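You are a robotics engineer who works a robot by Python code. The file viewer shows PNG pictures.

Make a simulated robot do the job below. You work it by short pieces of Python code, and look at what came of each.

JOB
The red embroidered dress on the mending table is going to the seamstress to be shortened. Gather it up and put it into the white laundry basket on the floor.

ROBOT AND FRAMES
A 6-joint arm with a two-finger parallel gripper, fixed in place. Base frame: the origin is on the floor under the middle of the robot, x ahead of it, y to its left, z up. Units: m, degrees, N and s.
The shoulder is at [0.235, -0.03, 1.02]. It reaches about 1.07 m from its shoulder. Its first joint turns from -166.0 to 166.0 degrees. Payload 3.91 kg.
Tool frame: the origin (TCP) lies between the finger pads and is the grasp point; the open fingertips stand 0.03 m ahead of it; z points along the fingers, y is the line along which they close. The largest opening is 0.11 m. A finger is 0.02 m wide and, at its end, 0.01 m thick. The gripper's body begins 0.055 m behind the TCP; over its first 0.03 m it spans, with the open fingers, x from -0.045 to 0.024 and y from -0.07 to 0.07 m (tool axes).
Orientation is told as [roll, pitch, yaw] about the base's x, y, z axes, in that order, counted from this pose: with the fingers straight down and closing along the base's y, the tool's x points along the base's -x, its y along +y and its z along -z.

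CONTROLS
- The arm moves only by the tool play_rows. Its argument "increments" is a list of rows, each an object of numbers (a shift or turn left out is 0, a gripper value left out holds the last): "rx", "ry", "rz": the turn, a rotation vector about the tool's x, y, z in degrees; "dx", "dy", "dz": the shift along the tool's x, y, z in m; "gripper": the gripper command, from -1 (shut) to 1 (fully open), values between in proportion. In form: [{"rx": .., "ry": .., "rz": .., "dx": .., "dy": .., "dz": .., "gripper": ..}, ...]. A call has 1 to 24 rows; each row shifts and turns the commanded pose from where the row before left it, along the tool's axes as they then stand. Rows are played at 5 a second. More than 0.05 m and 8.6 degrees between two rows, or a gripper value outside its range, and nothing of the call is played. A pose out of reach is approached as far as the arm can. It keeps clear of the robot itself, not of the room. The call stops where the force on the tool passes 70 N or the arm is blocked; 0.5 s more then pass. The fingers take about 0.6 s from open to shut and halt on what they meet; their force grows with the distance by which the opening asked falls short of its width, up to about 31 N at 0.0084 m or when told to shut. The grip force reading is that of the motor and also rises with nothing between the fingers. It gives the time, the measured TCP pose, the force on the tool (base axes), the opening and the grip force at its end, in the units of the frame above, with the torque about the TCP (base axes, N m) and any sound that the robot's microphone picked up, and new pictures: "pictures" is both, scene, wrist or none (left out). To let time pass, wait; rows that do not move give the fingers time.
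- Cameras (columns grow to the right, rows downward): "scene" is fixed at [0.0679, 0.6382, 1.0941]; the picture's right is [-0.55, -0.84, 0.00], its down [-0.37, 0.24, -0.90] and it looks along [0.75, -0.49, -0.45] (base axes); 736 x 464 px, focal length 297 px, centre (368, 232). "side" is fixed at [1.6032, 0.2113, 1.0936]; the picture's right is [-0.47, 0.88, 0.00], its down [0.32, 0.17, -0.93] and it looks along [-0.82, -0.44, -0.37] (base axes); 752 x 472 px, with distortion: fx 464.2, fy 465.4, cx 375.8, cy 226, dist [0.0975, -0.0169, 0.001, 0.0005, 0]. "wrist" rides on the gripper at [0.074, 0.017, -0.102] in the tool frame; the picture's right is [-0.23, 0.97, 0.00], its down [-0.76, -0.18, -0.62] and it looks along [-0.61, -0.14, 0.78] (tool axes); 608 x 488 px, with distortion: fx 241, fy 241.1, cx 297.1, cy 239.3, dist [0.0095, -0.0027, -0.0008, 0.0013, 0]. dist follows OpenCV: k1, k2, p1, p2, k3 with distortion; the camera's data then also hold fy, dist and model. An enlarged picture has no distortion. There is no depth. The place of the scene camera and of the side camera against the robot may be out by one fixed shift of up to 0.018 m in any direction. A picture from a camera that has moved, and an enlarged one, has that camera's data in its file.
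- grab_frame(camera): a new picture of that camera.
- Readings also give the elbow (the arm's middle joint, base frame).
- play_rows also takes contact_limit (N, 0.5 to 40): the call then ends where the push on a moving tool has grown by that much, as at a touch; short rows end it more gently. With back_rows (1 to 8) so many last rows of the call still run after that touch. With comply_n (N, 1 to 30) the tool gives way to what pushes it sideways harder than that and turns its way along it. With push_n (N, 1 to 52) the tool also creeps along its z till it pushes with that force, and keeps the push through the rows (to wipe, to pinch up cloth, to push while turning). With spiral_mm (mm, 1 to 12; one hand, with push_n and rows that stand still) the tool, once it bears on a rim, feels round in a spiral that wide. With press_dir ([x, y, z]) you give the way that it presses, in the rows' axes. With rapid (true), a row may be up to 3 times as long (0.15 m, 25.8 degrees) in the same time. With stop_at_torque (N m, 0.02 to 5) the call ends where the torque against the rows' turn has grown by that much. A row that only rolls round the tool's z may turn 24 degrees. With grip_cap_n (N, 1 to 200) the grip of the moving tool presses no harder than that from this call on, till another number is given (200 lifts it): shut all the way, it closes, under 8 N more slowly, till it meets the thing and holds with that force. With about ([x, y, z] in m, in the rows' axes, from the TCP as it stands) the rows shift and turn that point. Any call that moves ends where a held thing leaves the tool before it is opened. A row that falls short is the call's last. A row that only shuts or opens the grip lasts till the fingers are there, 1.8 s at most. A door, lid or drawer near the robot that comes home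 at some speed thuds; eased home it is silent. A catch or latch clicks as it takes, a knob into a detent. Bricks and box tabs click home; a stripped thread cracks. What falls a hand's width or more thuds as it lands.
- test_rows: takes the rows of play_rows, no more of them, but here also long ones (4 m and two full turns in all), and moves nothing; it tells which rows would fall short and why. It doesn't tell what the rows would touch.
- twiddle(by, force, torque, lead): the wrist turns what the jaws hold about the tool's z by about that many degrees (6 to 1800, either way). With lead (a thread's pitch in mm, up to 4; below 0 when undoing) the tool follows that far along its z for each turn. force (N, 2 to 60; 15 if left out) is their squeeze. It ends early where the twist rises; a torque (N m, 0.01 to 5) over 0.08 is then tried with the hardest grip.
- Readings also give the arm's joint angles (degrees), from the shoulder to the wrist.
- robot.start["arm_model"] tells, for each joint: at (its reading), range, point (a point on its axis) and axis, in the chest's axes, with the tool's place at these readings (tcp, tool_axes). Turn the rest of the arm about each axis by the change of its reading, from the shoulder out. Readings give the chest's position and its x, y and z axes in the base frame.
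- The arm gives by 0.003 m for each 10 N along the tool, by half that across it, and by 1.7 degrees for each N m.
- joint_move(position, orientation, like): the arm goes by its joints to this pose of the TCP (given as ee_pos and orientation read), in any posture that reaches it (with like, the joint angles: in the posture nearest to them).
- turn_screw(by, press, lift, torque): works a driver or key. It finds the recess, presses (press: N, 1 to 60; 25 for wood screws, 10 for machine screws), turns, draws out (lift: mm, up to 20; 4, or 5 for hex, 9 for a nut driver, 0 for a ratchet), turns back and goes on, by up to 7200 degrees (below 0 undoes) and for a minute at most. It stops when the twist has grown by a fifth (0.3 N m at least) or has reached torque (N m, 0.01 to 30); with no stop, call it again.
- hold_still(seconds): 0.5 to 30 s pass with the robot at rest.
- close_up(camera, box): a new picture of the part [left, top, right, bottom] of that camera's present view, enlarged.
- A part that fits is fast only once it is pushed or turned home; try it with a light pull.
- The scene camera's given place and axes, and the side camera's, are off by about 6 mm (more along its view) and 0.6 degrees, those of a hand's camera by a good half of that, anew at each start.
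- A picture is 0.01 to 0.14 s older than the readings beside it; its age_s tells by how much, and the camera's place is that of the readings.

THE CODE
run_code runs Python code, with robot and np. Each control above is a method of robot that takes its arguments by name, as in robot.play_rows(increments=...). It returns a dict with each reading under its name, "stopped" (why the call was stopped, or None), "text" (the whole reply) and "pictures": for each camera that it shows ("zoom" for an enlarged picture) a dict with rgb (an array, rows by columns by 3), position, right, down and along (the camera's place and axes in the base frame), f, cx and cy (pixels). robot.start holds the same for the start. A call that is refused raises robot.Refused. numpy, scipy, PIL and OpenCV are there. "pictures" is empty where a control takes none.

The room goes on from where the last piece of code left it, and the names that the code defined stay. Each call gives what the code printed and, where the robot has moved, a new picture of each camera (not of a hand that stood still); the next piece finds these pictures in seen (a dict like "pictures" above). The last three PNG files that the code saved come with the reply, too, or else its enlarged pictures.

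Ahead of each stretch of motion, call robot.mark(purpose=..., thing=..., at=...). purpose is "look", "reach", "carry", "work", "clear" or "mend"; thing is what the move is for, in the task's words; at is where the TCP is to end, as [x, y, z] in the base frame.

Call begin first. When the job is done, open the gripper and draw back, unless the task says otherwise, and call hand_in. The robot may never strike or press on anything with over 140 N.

Request:
begin()

```text
The code runs in /workdir/runs/start0.
time: 0.0
ee_pos: [0.4558, -0.3156, 1.0315]
orientation: [-0.1, 0.0, 0.0]
contact_force: [0.8, -0.4, 0.1]
wrist_torque: [0.0, -0.01, 0.01]
finger_gap: 0.11
grip_force: 0.1
joint angles: [52.1, -7.4, 0.0, 132.7, -0.1, 54.6, -52.1]
elbow: [0.2256, -0.0194, 1.4514]
chest position: [0.2356, 0.0005, 1.0201]
chest axes: [[1.0, 0.0004, -0.0001], [-0.0004, 1.0, 0.0], [0.0001, 0.0, 1.0]]
at 0 s; pictures: scene, wrist, side
```

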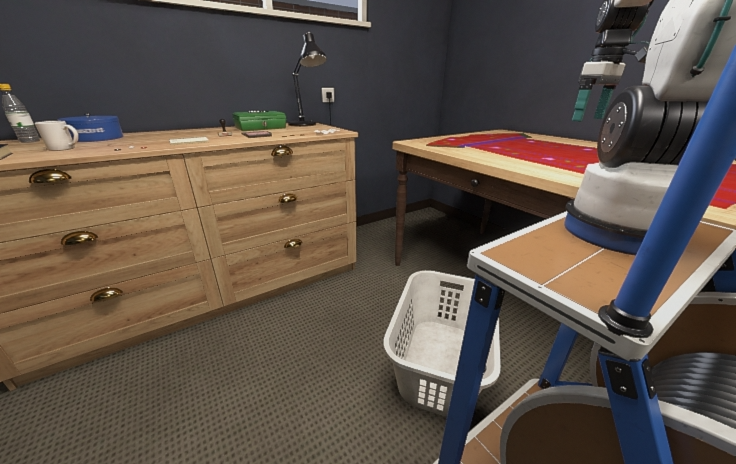

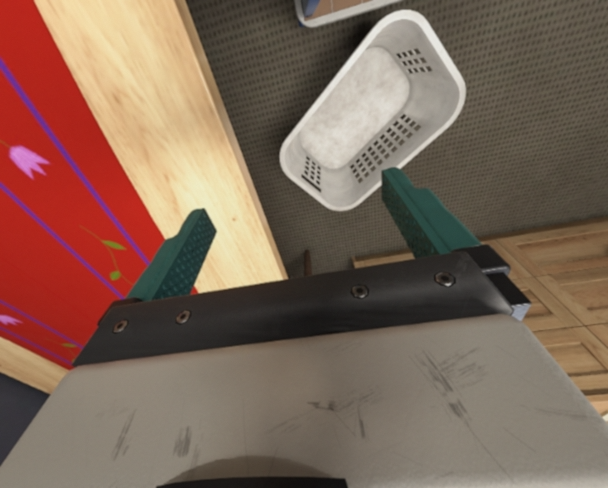

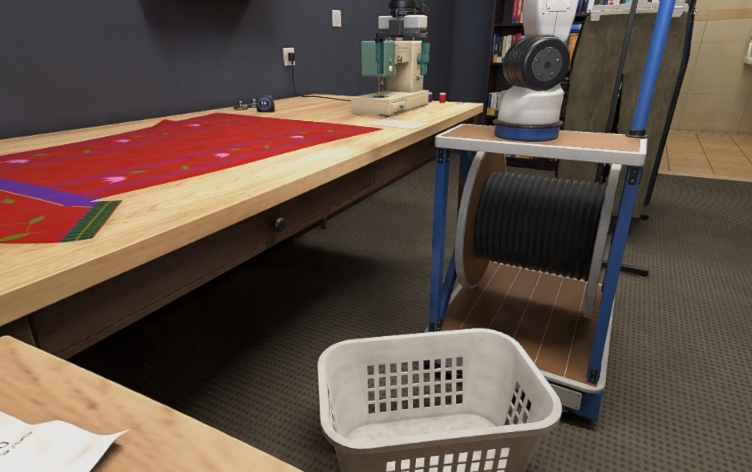

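```python
from PIL import Image
import json
print(robot.start.keys())
print(robot.start['arm_model'])
for k,v in robot.start['pictures'].items():
    print(k,{a:b for a,b in v.items() if a!='rgb'})
    Image.fromarray(v['rgb']).resize((v['rgb'].shape[1]*2,v['rgb'].shape[0]*2),Image.LANCZOS).save(f'{k}0.png')
```

```text
dict_keys(['stopped', 'text', 'time', 'ee_pos', 'orientation', 'contact_force', 'wrist_torque', 'finger_gap', 'grip_force', 'joint angles', 'elbow', 'chest position', 'chest axes', 'pictures', 'arm_model'])
{'at': [52.14, -7.38, 0.0, 132.73, -0.08, 54.61, -52.11], 'range': [[-164.0, 164.0], [-84.0, 118.0], [0.0, 0.0], [2.0, 147.0], [-164.0, 164.0], [-115.0, 115.0], [-172.0, 172.0]], 'point': [[-0.0001, -0.03, -0.1499], [-0.0001, -0.03, 0.0001], [-0.0103, -0.0169, 0.128], [-0.0088, -0.0187, 0.4318], [0.0748, -0.1263, 0.386], [0.2212, -0.3146, 0.2169], [0.2211, -0.3147, 0.1469]], 'axis': [[0.0001, 0.0, -1.0], [0.7895, 0.6137, 0.0], [0.0, 0.0, 0.0], [0.7895, 0.6137, 0.0], [0.5007, -0.644, -0.5784], [0.789, 0.6144, -0.0011], [-0.0003, -0.0014, -1.0]], 'slides': [False, False, False, False, False, False, False], 'tcp': [0.2211, -0.3148, 0.0119], 'tool_axes': [[-1.0, -0.0003, 0.0003], [-0.0003, 1.0, -0.0014], [-0.0003, -0.0014, -1.0]]}
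scene {'position': array([0.0679, 0.6382, 1.0941]), 'right': array([-0.5499, -0.8352,  0.    ]), 'down': array([-0.3721,  0.245 , -0.8953]), 'along': array([ 0.7478, -0.4923, -0.4455]), 'f': 296.9, 'cx': 368.0, 'cy': 232.0, 'age_s': 0.037}
wrist {'position': array([ 0.3812, -0.2981,  1.1325]), 'right': array([ 0.2249,  0.9744, -0.0026]), 'down': array([ 0.7616, -0.1741,  0.6241]), 'along': array([ 0.6077, -0.1423, -0.7813]), 'f': 241.0, 'cx': 297.1, 'cy': 239.3, 'fy': 241.1, 'dist': array([ 0.0095, -0.0027, -0.0008,  0.0013,  0.    ]), 'model': 'radial', 'age_s': 0.035}
side {'position': array([1.6032, 0.2113, 1.0936]), 'right': array([-0.4748,  0.8801,  0.    ]), 'down': array([ 0.3224,  0.1739, -0.9305]), 'along': array([-0.8189, -0.4418, -0.3663]), 'f': 464.2, 'cx': 375.8, 'cy': 226.0, 'fy': 465.4, 'dist': array([ 0.0975, -0.0169,  0.001 ,  0.0005,  0.    ]), 'model': 'radial', 'age_s': 0.033}
at 0 s; pictures: scene0.png, wrist0.png, side0.png
```

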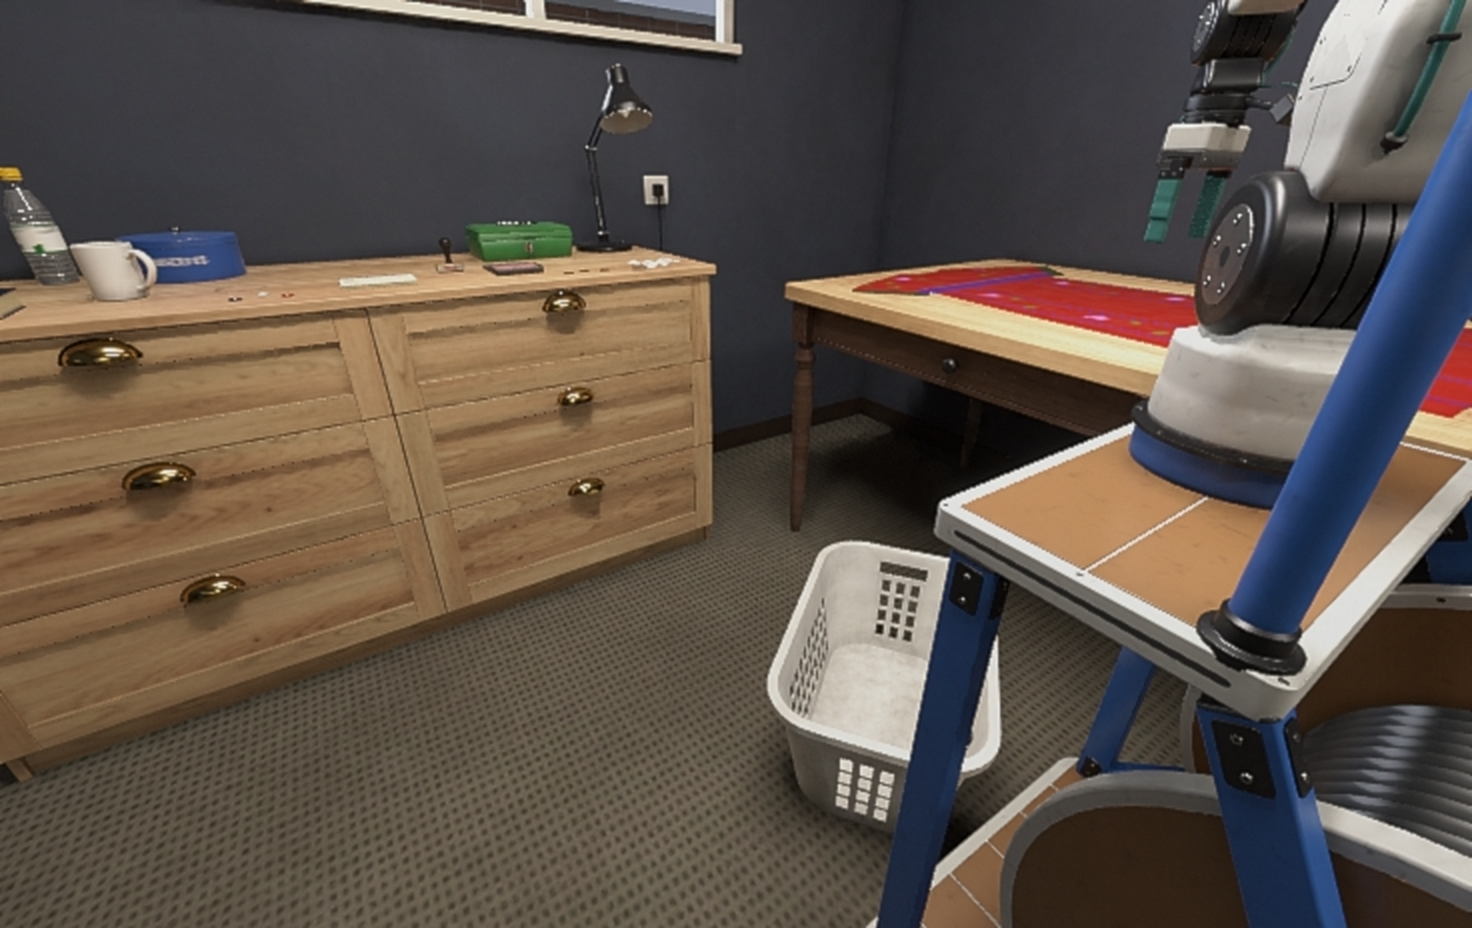

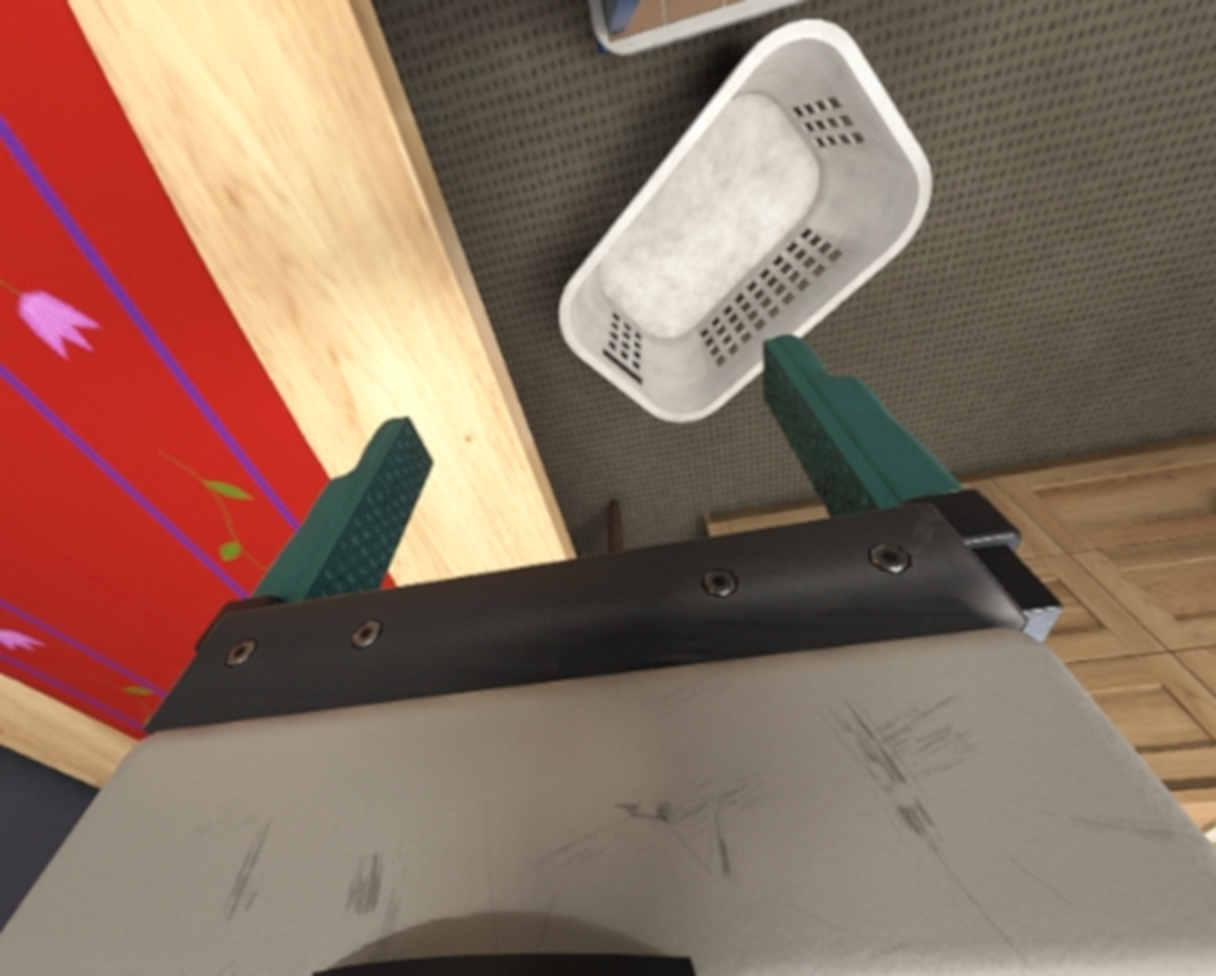

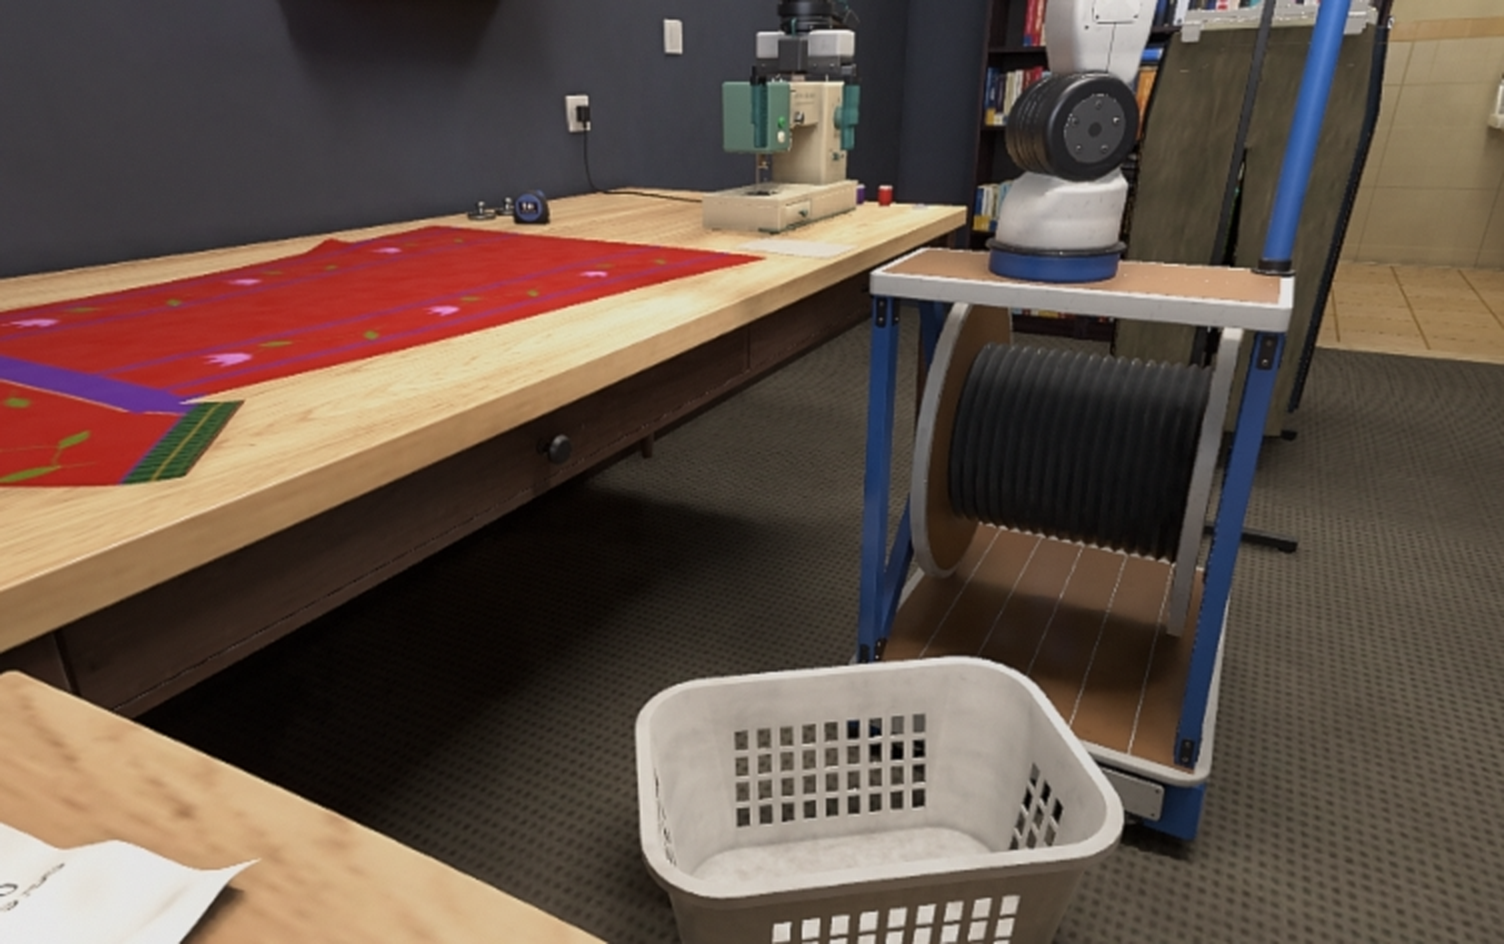

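```python
import cv2
P0=robot.start['pictures']
def ray(c,u,v):
    K=np.array([[c['f'],0,c['cx']],[0,c.get('fy',c['f']),c['cy']],[0,0,1.]])
    d=c.get('dist',None)
    p=cv2.undistortPoints(np.array([[[u,v]]],float),K,np.array(d) if d is not None else None)[0,0]
    r=p[0]*np.array(c['right'])+p[1]*np.array(c['down'])+np.array(c['along'])
    return np.array(c['position']),r/np.linalg.norm(r)
def onz(c,u,v,z):
    o,r=ray(c,u,v); return o+r*(z-o[2])/r[2]
def tri(*obs):
    A=np.zeros((3,3));b=np.zeros(3);rs=[]
    for c,u,v in obs:
        o,r=ray(c,u,v);M=np.eye(3)-np.outer(r,r);A+=M;b+=M@o;rs.append((o,M))
    p=np.linalg.solve(A,b)
    return p,[float(np.linalg.norm(M@(p-o))) for o,M in rs]
def proj(c,P):
    P=np.atleast_2d(np.array(P,float))-np.array(c['position'])
    Q=np.stack([P@c['right'],P@c['down'],P@c['along']],1)
    K=np.array([[c['f'],0,c['cx']],[0,c.get('fy',c['f']),c['cy']],[0,0,1.]])
    d=c.get('dist',None)
    uv=cv2.projectPoints(Q.reshape(-1,1,3),np.zeros(3),np.zeros(3),K,np.array(d) if d is not None else None)[0][:,0]
    uv[Q[:,2]<0.01]=-1e4
    uv[np.hypot(Q[:,0],Q[:,1])>1.9*Q[:,2]]=-1e4
    return uv
z1=robot.close_up(camera='scene',box=[380,100,620,220])['pictures']['zoom']
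z2=robot.close_up(camera='side',box=[0,80,260,260])['pictures']['zoom']
z3=robot.close_up(camera='side',box=[200,50,500,180])['pictures']['zoom']
for z in (z1,z2,z3): print(z['rgb'].shape,{a:b for a,b in z.items() if a!='rgb'})
```

```text
(464, 736, 3) {'position': array([0.0679, 0.6382, 1.0941]), 'right': array([-0.5499, -0.8352,  0.    ]), 'down': array([-0.3721,  0.245 , -0.8953]), 'along': array([ 0.7478, -0.4923, -0.4455]), 'f': 910.6, 'cx': -36.8, 'cy': 452.8, 'age_s': 0.037}
(472, 752, 3) {'position': array([1.6032, 0.2113, 1.0936]), 'right': array([-0.4748,  0.8801,  0.    ]), 'down': array([ 0.3224,  0.1739, -0.9305]), 'along': array([-0.8189, -0.4418, -0.3663]), 'f': 1234.0, 'cx': 1002.9, 'cy': 382.0, 'age_s': 0.033}
(472, 752, 3) {'position': array([1.6032, 0.2113, 1.0936]), 'right': array([-0.4748,  0.8801,  0.    ]), 'down': array([ 0.3224,  0.1739, -0.9305]), 'along': array([-0.8189, -0.4418, -0.3663]), 'f': 1176.6, 'cx': 439.6, 'cy': 512.9, 'age_s': 0.033}
at 0 s; pictures: 002_zoom.png, 003_zoom.png, 004_zoom.png
```

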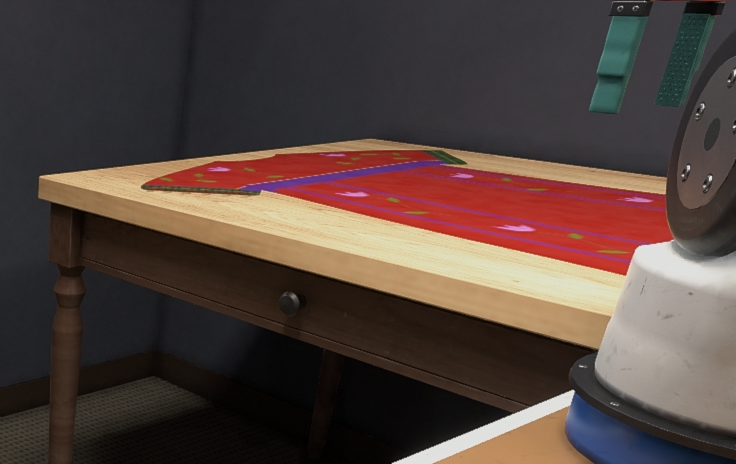

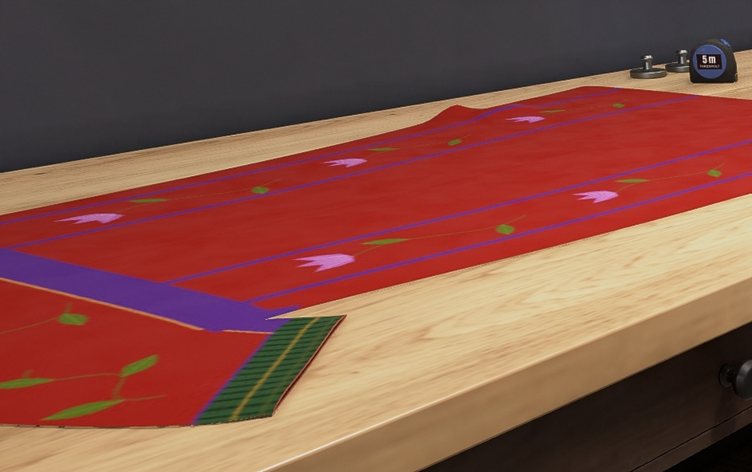

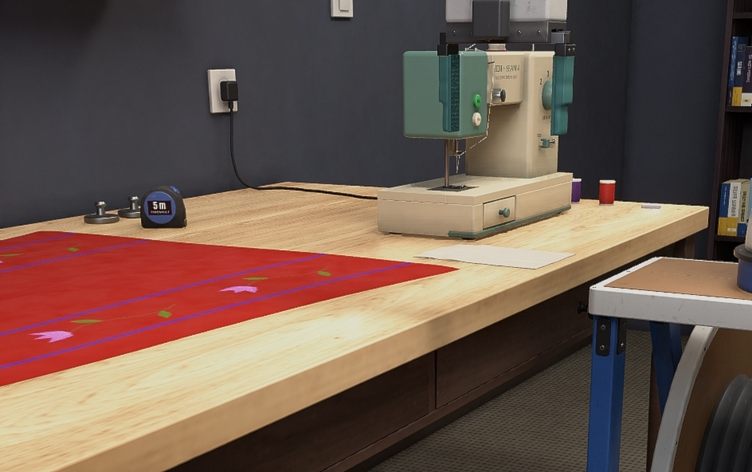

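```python
np.set_printoptions(precision=4,suppress=True)
S,W,D=P0['scene'],P0['wrist'],P0['side']
for n,o in dict(sl1=[(z1,259,194),(z2,346,316)],sl2=[(z1,141,187),(z2,273,415)],t1=[(z1,352,195),(z2,330,262)],t2=[(z1,516,229),(z2,598,196)],t2w=[(z1,516,229),(z2,598,196),(W,27,160)],t2sw=[(z2,598,196),(W,27,160)],f1=[(z1,462,176),(z2,97,218)],f2=[(z1,636,199),(z2,347,162)],knob=[(z1,289,303),(D,280,224)]).items():
    print(n,*tri(*o))
def ortho(c,z,xr=(-0.9,1.8),yr=(-1.4,0.6),s=400):
    xs=np.arange(xr[0],xr[1],1/s);ys=np.arange(yr[1],yr[0],-1/s)
    X,Y=np.meshgrid(xs,ys)
    uv=proj(c,np.stack([X.ravel(),Y.ravel(),np.full(X.size,z)],1)).reshape(*X.shape,2).astype(np.float32)
    im=cv2.remap(np.ascontiguousarray(c['rgb']),uv[...,0],uv[...,1],cv2.INTER_LINEAR)
    return im
def grid(im,xr=(-0.9,1.8),yr=(-1.4,0.6),s=400,st=0.1):
    im=im.copy();ov=im.copy()
    for x in np.arange(np.ceil(xr[0]/st)*st,xr[1],st):
        u=int(round((x-xr[0])*s));cv2.line(ov,(u,0),(u,im.shape[0]),(0,255,255),1)
    for y in np.arange(np.ceil(yr[0]/st)*st,yr[1],st):
        v=int(round((yr[1]-y)*s));cv2.line(ov,(0,v),(im.shape[1],v),(0,255,255),1)
    im=cv2.addWeighted(im,.75,ov,.25,0)
    for x in np.arange(np.ceil(xr[0]/st)*st,xr[1],st):
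        u=int(round((x-xr[0])*s));cv2.putText(im,f'{x:.1f}',(u-12,12),0,0.35,(255,255,0),1)
    for y in np.arange(np.ceil(yr[0]/st)*st,yr[1],st):
        v=int(round((yr[1]-y)*s));cv2.putText(im,f'{y:.1f}',(0,v+4),0,0.35,(255,255,0),1)
    return im
```

```text
sl1 [ 1.0805 -0.6124  0.8087] [0.0013111428551579537, 0.0013111428551578874]
sl2 [ 1.2207 -0.4806  0.8108] [0.0001688729424340837, 0.00016887294243380754]
t1 [ 0.9995 -0.7465  0.8083] [0.003707289983413276, 0.003707289983413552]
t2 [ 0.7189 -0.7282  0.8081] [0.004676355639438888, 0.004676355639438968]
t2w [ 0.5925 -0.7474  0.7873] [0.1251720462389846, 0.0795950957494836, 0.17239806285262066]
t2sw [ 0.4629 -0.9317  0.6882] [0.07124789270636613, 0.07124789270636608]
f1 [ 1.0064 -1.0804  0.8073] [0.004060696578675119, 0.004060696578675457]
f2 [ 0.7276 -1.1081  0.808 ] [0.004408864458826425, 0.00440886445882633]
knob [ 0.855  -0.4329  0.7144] [0.004266492301528833, 0.004266492301528984]
at 0 s; pictures: none, as the robot has not moved
```

```python
zt=0.808
for n,c in dict(S=S,W=W,D=D).items():
    Image.fromarray(grid(ortho(c,zt,yr=(-1.6,0.4)),yr=(-1.6,0.4))).save(f'o{n}.png')
```

```text
at 0 s; pictures: oS.png, oW.png, oD.png
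```

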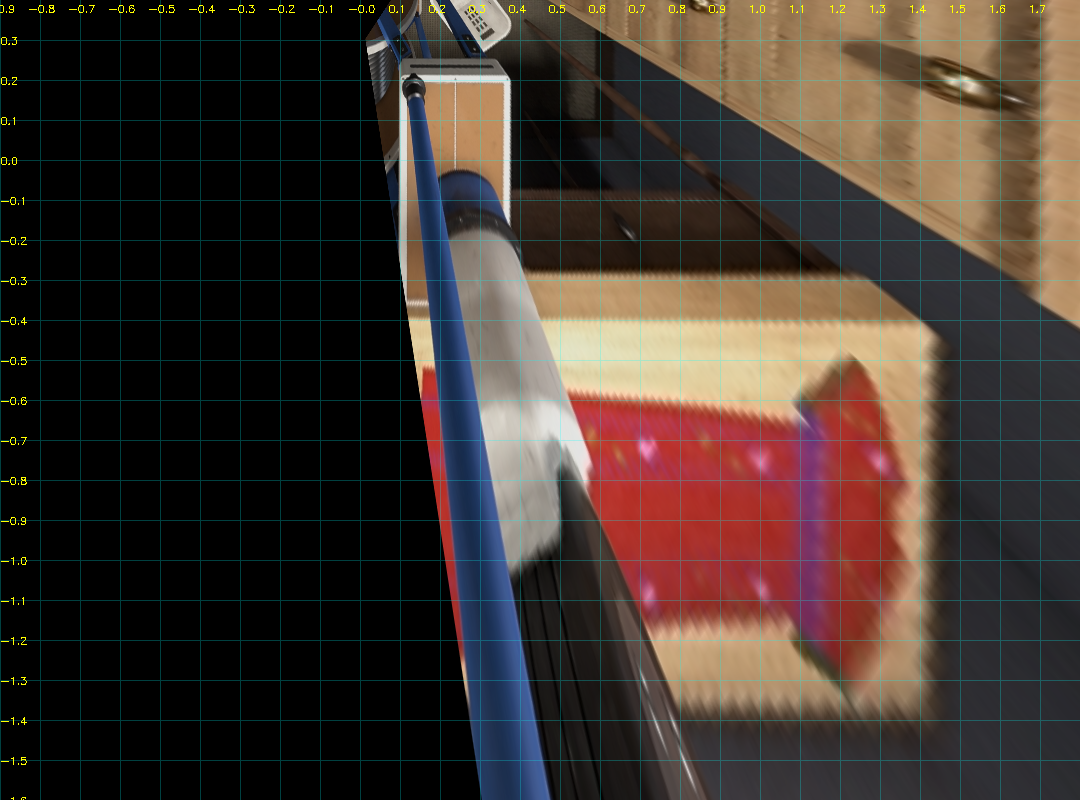

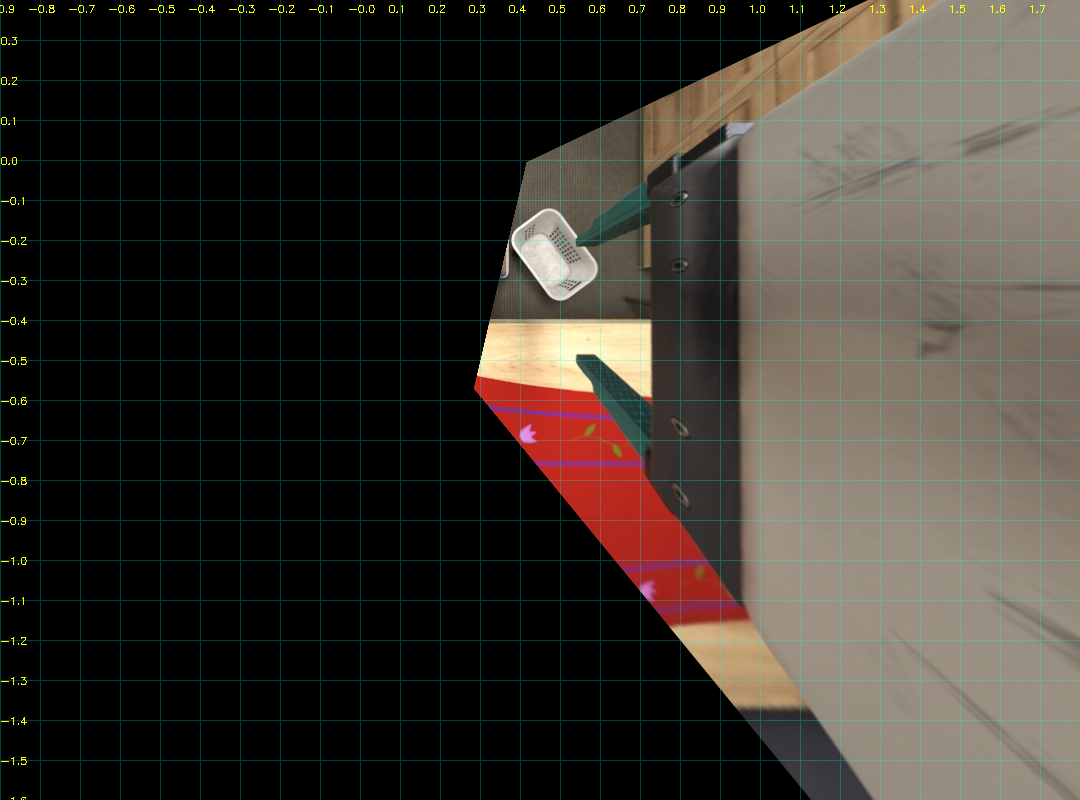

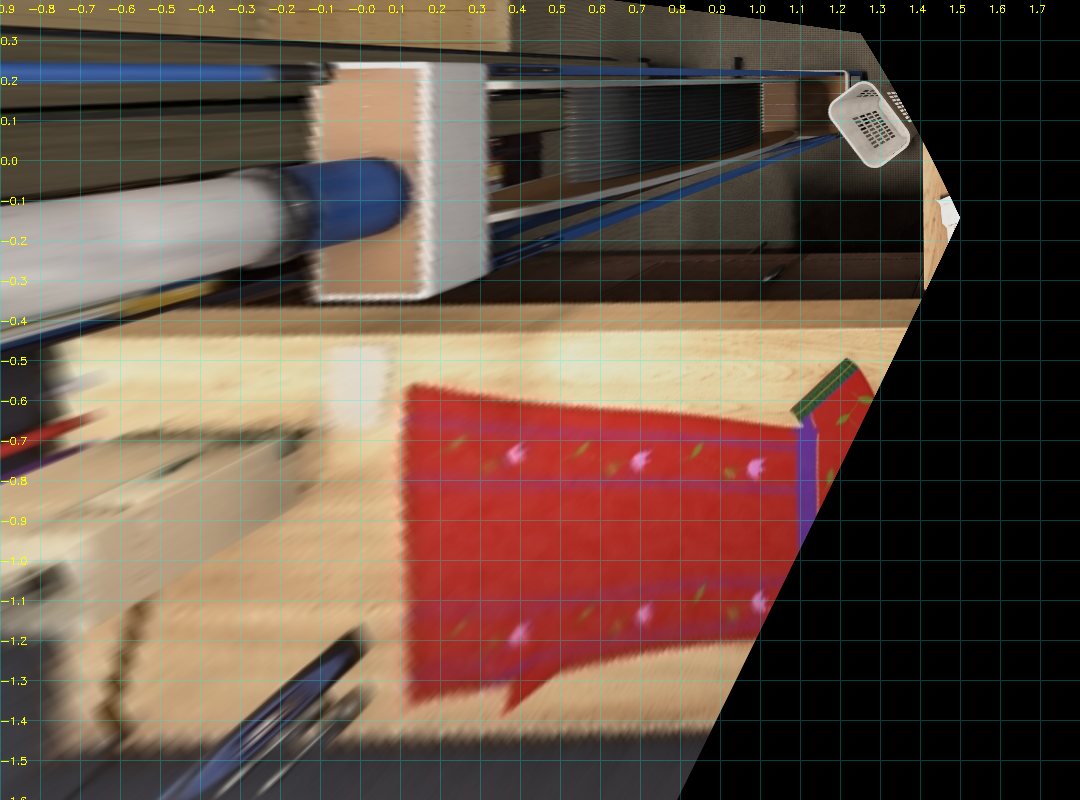

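```python
from scipy.optimize import least_squares
# outer rim points (2x pictures)
rimW=np.array([(560,315),(570,280),(640,193),(720,90),(765,38),(810,19),(850,35),(890,100),(925,160),(931,190),(915,235),(860,287),(810,332),(740,393),(685,421),(650,412),(600,376),(570,348)])/2
rimD=np.array([(636,725),(655,695),(700,680),(820,668),(950,657),(1000,664),(1040,690),(1085,750),(1120,800),(1120,830),(640,800)])/2
rimS=np.array([(768,685),(790,620),(818,558),(850,541),(900,548),(940,556),(999,700),(1000,740)])/2
def sd(P,cx,cy,a,L,Wd,r):
    c,s=np.cos(a),np.sin(a);d=P[:,:2]-[cx,cy]
    q=np.abs(np.stack([d@[c,s],d@[-s,c]],1))-[L/2-r,Wd/2-r]
    return np.linalg.norm(np.maximum(q,0),axis=1)+np.minimum(q.max(1),0)-r
def res(p):
    P=np.array([onz(c,u,v,p[6]) for c,R in((W,rimW),(D,rimD),(S,rimS)) for u,v in R])
    return sd(P,*p[:6])
f=least_squares(res,[0.66,-0.13,-0.9,0.55,0.4,0.08,0.28]);print(f.x,np.degrees(f.x[2]),f.fun)
bk=f.x
xr=(0.1,1.2);yr=(-0.6,0.4)
ims=[grid(ortho(c,bk[6],xr,yr,450),xr,yr,450) for c in (S,W,D)]
Image.fromarray(np.hstack(ims)).save('b.png')
print(tri((z3,240,289),(W,27,160)), tri((z2,347,162),(W,8,320),(z1,636,199)))
```

```text
[ 0.6587 -0.1302 -0.9346  0.5728  0.3913  0.1021  0.2777] -53.54608570196487 [-0.0036 -0.0018 -0.0033 -0.0017 -0.0015 -0.0001  0.0004 -0.0008 -0.0028
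 -0.0024 -0.0024 -0.0041 -0.0005  0.0017 -0.0052 -0.0024  0.0034 -0.0003
  0.0083  0.0084  0.      0.0037  0.006   0.0048 -0.0001  0.0013  0.0015
 -0.0021  0.0061  0.0075  0.0055  0.0012 -0.0049 -0.0049 -0.0061 -0.0061
 -0.0028]
(array([ 0.421 , -0.7028,  0.8068]), [0.010419303577199788, 0.010419303577199676]) (array([ 0.7285, -1.1027,  0.8053]), [0.008334047047614715, 0.007616759369463686, 0.0024778045688210134])
at 0 s; pictures: b.png
```

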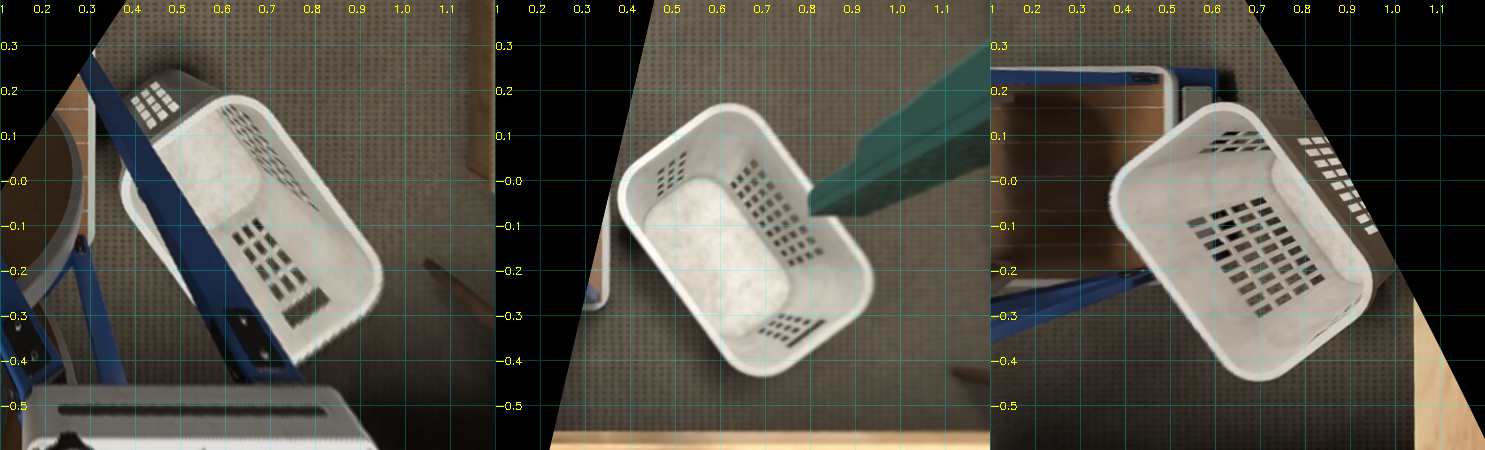

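```python
from scipy.spatial.transform import Rotation as Ro, Slerp
from scipy.interpolate import CubicSpline
R0=np.diag([-1.,1,-1])
def Rof(o): return Ro.from_euler('xyz',o,degrees=True).as_matrix()@R0
last=robot.start
def cur(): return np.array(last['ee_pos'],float),Rof(last['orientation'])
def torows(poses,start=None,grip=None):
    p,R=start or cur();rows=[]
    for i,(q,Q) in enumerate(poses):
        d=R.T@(q-p);r=Ro.from_matrix(R.T@Q).as_rotvec(degrees=True)
        row=dict(dx=d[0],dy=d[1],dz=d[2],rx=r[0],ry=r[1],rz=r[2])
        row={k:float(v) for k,v in row.items()}
        if grip is not None: row['gripper']=grip
        rows.append(row);p,R=q,Q
    return rows
def bez(ctrl,Rend,n,start=None,ease=0.25):
    p,R=start or cur()
    C=np.array([p]+list(ctrl),float)
    t=np.linspace(0,1,400)
    from math import comb
    k=len(C)-1
    B=sum(comb(k,i)*(t**i*(1-t)**(k-i))[:,None]*C[i] for i in range(k+1))
    s=np.r_[0,np.cumsum(np.linalg.norm(np.diff(B,axis=0),axis=1))];L=s[-1];s/=L
    u=(np.arange(n)+.5)/n
    v=np.minimum(1,np.minimum(u,1-u)/ease+0.15);f=np.cumsum(v)/v.sum();f=np.clip(f,0,1)
    sl=Slerp([0,1],Ro.from_matrix([R,Rend]))
    return [(np.array([np.interp(x,s,B[:,j]) for j in range(3)]),sl(x).as_matrix()) for x in f]
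def mx(rows): return max(np.linalg.norm([r['dx'],r['dy'],r['dz']]) for r in rows),max(np.linalg.norm([r['rx'],r['ry'],r['rz']]) for r in rows)
def play(rows,**k):
    global last
    last=robot.play_rows(increments=rows,**k);print(last['text']);return last
Rg=Rof([0,-15,-57.5]);print(Rg)
G=np.array([0.712,-0.778,0.835])
pre=G-Rg[:,2]*0.035
poses=bez([pre-Rg[:,2]*0.15,pre],Rg,15)
rows=torows(poses,grip=1);print(mx(rows))
print(robot.test_rows(increments=rows+[dict(dz=0.045)])['text'])
# later way
way=[(G,Rg),(np.array([0.70,-0.72,1.05]),Rof([0,-15,-57])),(np.array([0.69,-0.60,1.3]),Rof([0,-25,-55])),(np.array([0.68,-0.45,1.5]),Rof([0,-30,-54])),(np.array([0.66,-0.13,1.55]),Rof([0,-15,-54])),(np.array([0.66,-0.13,1.1]),Rof([0,0,-54])),(np.array([0.66,-0.13,0.6]),Rof([0,0,-54])),(np.array([0.66,-0.13,0.25]),Rof([0,0,-54]))]
print(robot.test_rows(increments=torows(way))['text'])
```

```text
[[-0.519   0.8434  0.1391]
 [ 0.8147  0.5373 -0.2183]
 [-0.2588  0.     -0.9659]]
(np.float64(0.046318430216609086), np.float64(4.81704736641903))
every row is in reach
would fall short: row 5 (row 5: joint 5 at its end (1 is at the shoulder); short by 0.03 m and 2.0 degrees; another posture of the arm reaches the last pose)
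at 0 s; pictures: scene, wrist, side
```

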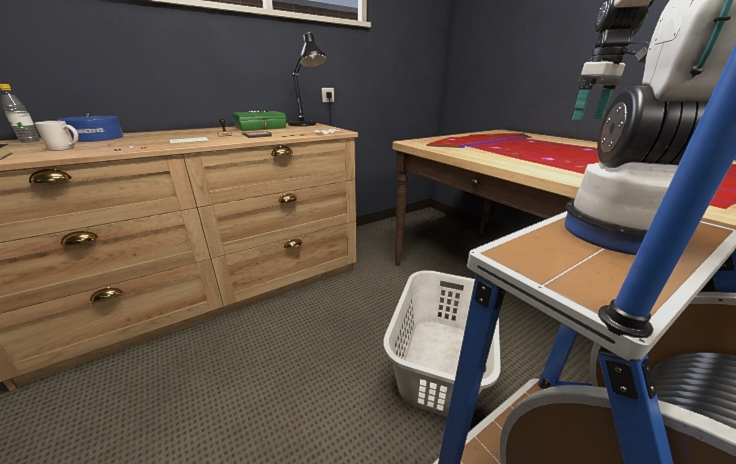

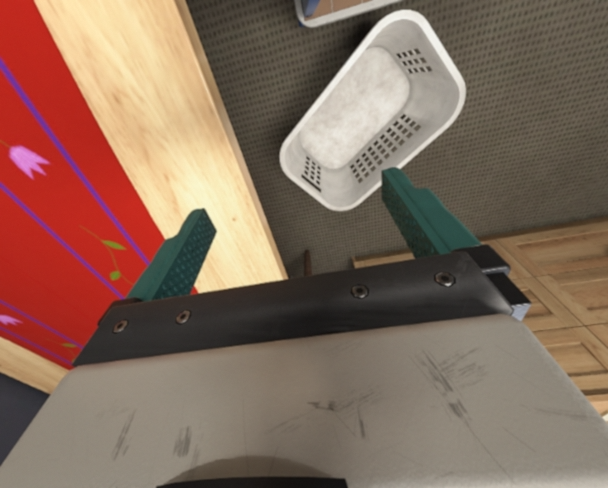

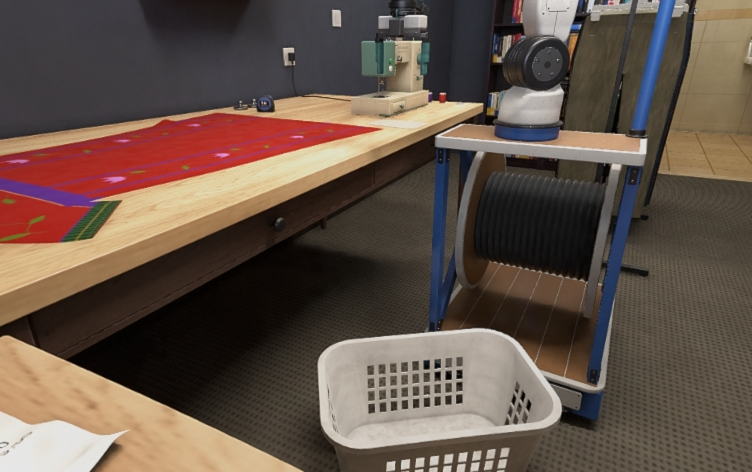

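```python
robot.mark(purpose='reach',thing='red embroidered dress',at=G.tolist())
play(rows)
```

```text
time: 3.5
ee_pos: [0.7083, -0.7696, 0.869]
orientation: [0.3, -15.0, -57.4]
contact_force: [-0.3, -0.6, 0.1]
wrist_torque: [0.04, -0.02, 0.01]
finger_gap: 0.11
grip_force: 0.1
joint angles: [57.5, 64.1, 0.0, 45.3, 0.4, 55.7, -0.3]
elbow: [0.451, -0.3666, 1.171]
joints allow a turn about the tool's z of: [170.0, -170.0]
chest position: [0.2356, 0.0003, 1.0201]
chest axes: [[1.0, 0.0, -0.0001], [0.0, 1.0, 0.0002], [0.0001, -0.0002, 1.0]]
at 4 s; pictures: scene, wrist, side
```

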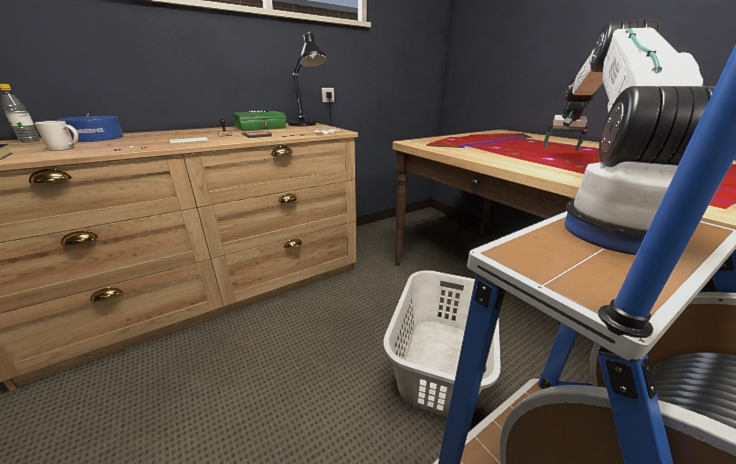

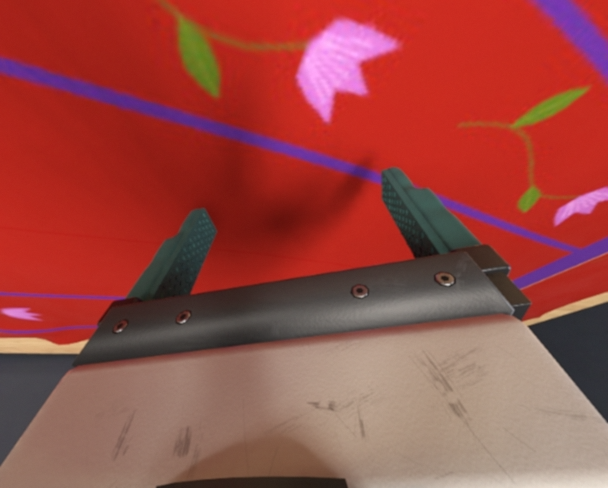

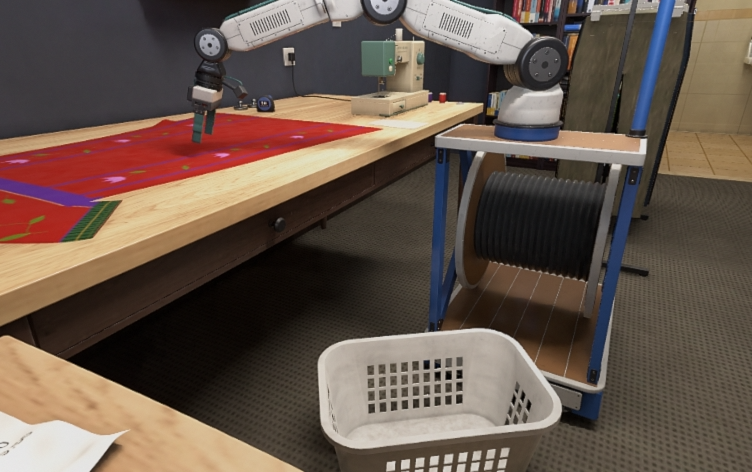

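```python
play([dict(dz=0.005) for i in range(10)],contact_limit=4)
```

```text
time: 5.8
ee_pos: [0.7121, -0.778, 0.8332]
orientation: [0.2, -15.0, -57.4]
contact_force: [-0.2, -0.1, 2.1]
wrist_torque: [-0.01, 0.07, -0.01]
finger_gap: 0.11
grip_force: 0.0
joint angles: [57.5, 68.6, 0.0, 41.0, 0.2, 55.3, -0.3]
elbow: [0.4585, -0.3804, 1.1372]
joints allow a turn about the tool's z of: [170.0, -170.0]
chest position: [0.2356, 0.0003, 1.0201]
chest axes: [[1.0, 0.0, -0.0001], [0.0, 1.0, 0.0001], [0.0001, -0.0001, 1.0]]
stopped in row 9: the force on the tool changed by as much as was asked; the commanded pose now lies on the row's line, as far along as the tool got
at 6 s; pictures: scene, wrist, side
```

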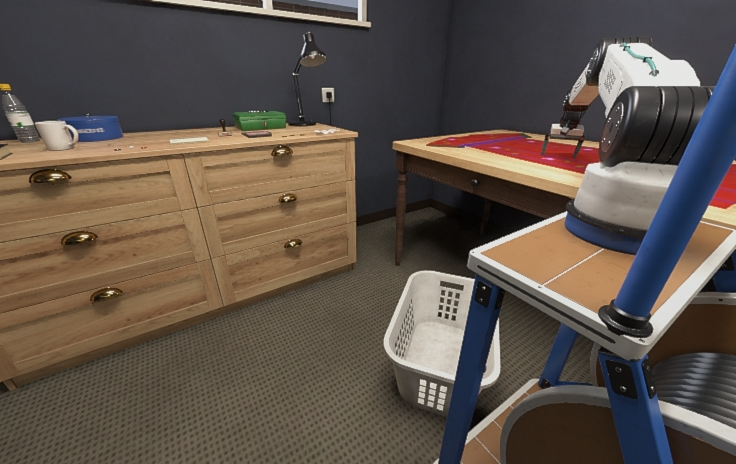

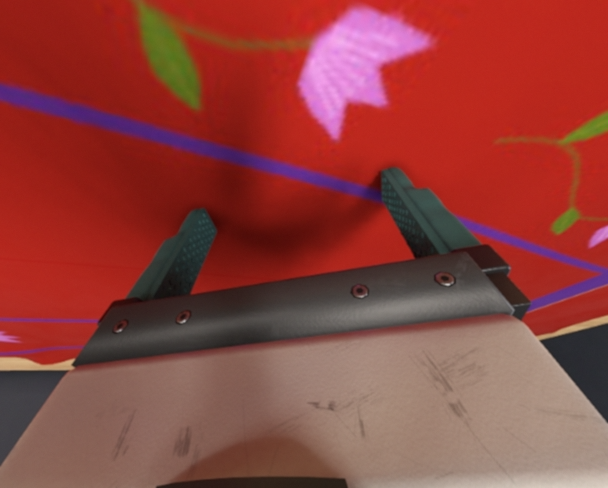

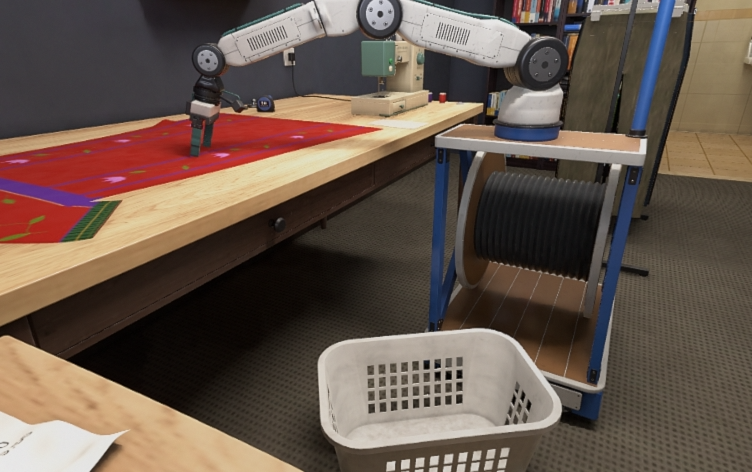

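```python
play([dict(gripper=1),dict(gripper=1),dict(gripper=-1),dict(gripper=-1)],push_n=7)
```

```text
time: 11.6
ee_pos: [0.7125, -0.7784, 0.8336]
orientation: [-0.2, -15.0, -57.5]
contact_force: [-2.4, 1.3, 8.4]
mean force: [-0.12, 0.13, 6.98]
wrist_torque: [0.04, 0.03, 0.08]
finger_gap: 0.0052
grip_force: 6.5
joint angles: [57.4, 68.9, 0.0, 40.7, -0.3, 55.4, 0.3]
elbow: [0.4605, -0.3788, 1.1369]
joints allow a turn about the tool's z of: [170.0, -170.0]
chest position: [0.2354, 0.0006, 1.0202]
chest axes: [[1.0, 0.0, 0.0001], [0.0, 1.0, -0.0001], [-0.0001, 0.0001, 1.0]]
at 12 s; pictures: scene, wrist, side
```

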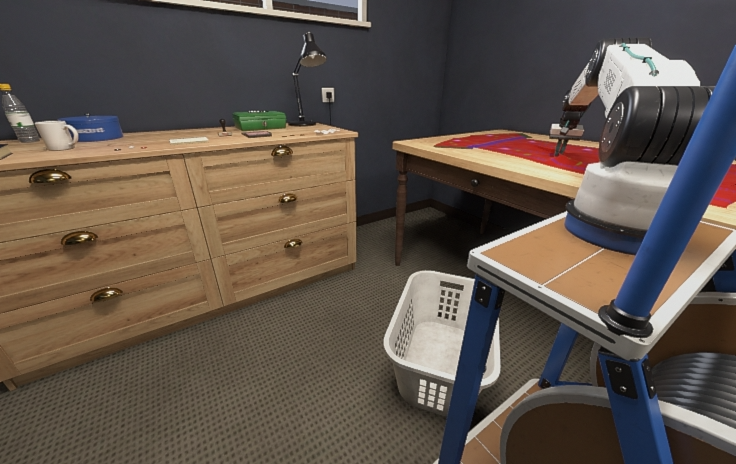

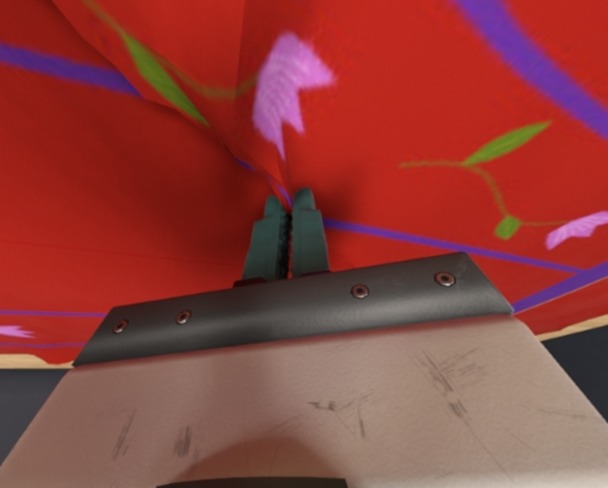

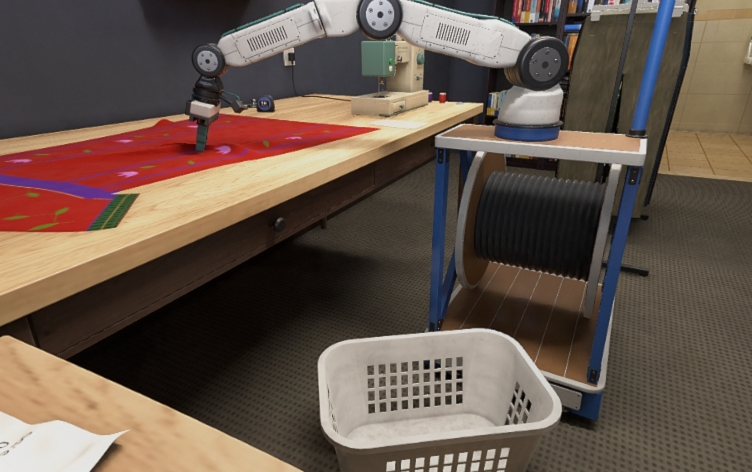

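```python
r=robot.close_up(camera='wrist',box=[220,140,360,290]);print(r['text'])
r=robot.close_up(camera='side',box=[140,100,270,180]);print(r['text'])
Rl=Rof([0,-45,-52])
poses=bez([np.array([0.712,-0.775,1.15]),np.array([0.71,-0.74,1.45]),np.array([0.69,-0.60,1.56])],Rl,24)
rows=torows(poses,grip=-1);print(mx(rows))
print(robot.test_rows(increments=rows)['text'])
```

```text
3.25 times; it has an f, cx and cy of its own
5.94 times; it has an f, cx and cy of its own
(np.float64(0.039060315310261155), np.float64(1.5512286285357477))
would fall short: row 15, 16, 17, 18, 19 (row 15: the arm is stretched; short by 0.019 m and 1.0 degrees; no clear posture reaches the last pose from here; it does with the tool turned by [-24.0, -18.0, 0.0] degrees about the base axes)
at 12 s; pictures: scene, wrist, side, 014_zoom.png, 015_zoom.png
```

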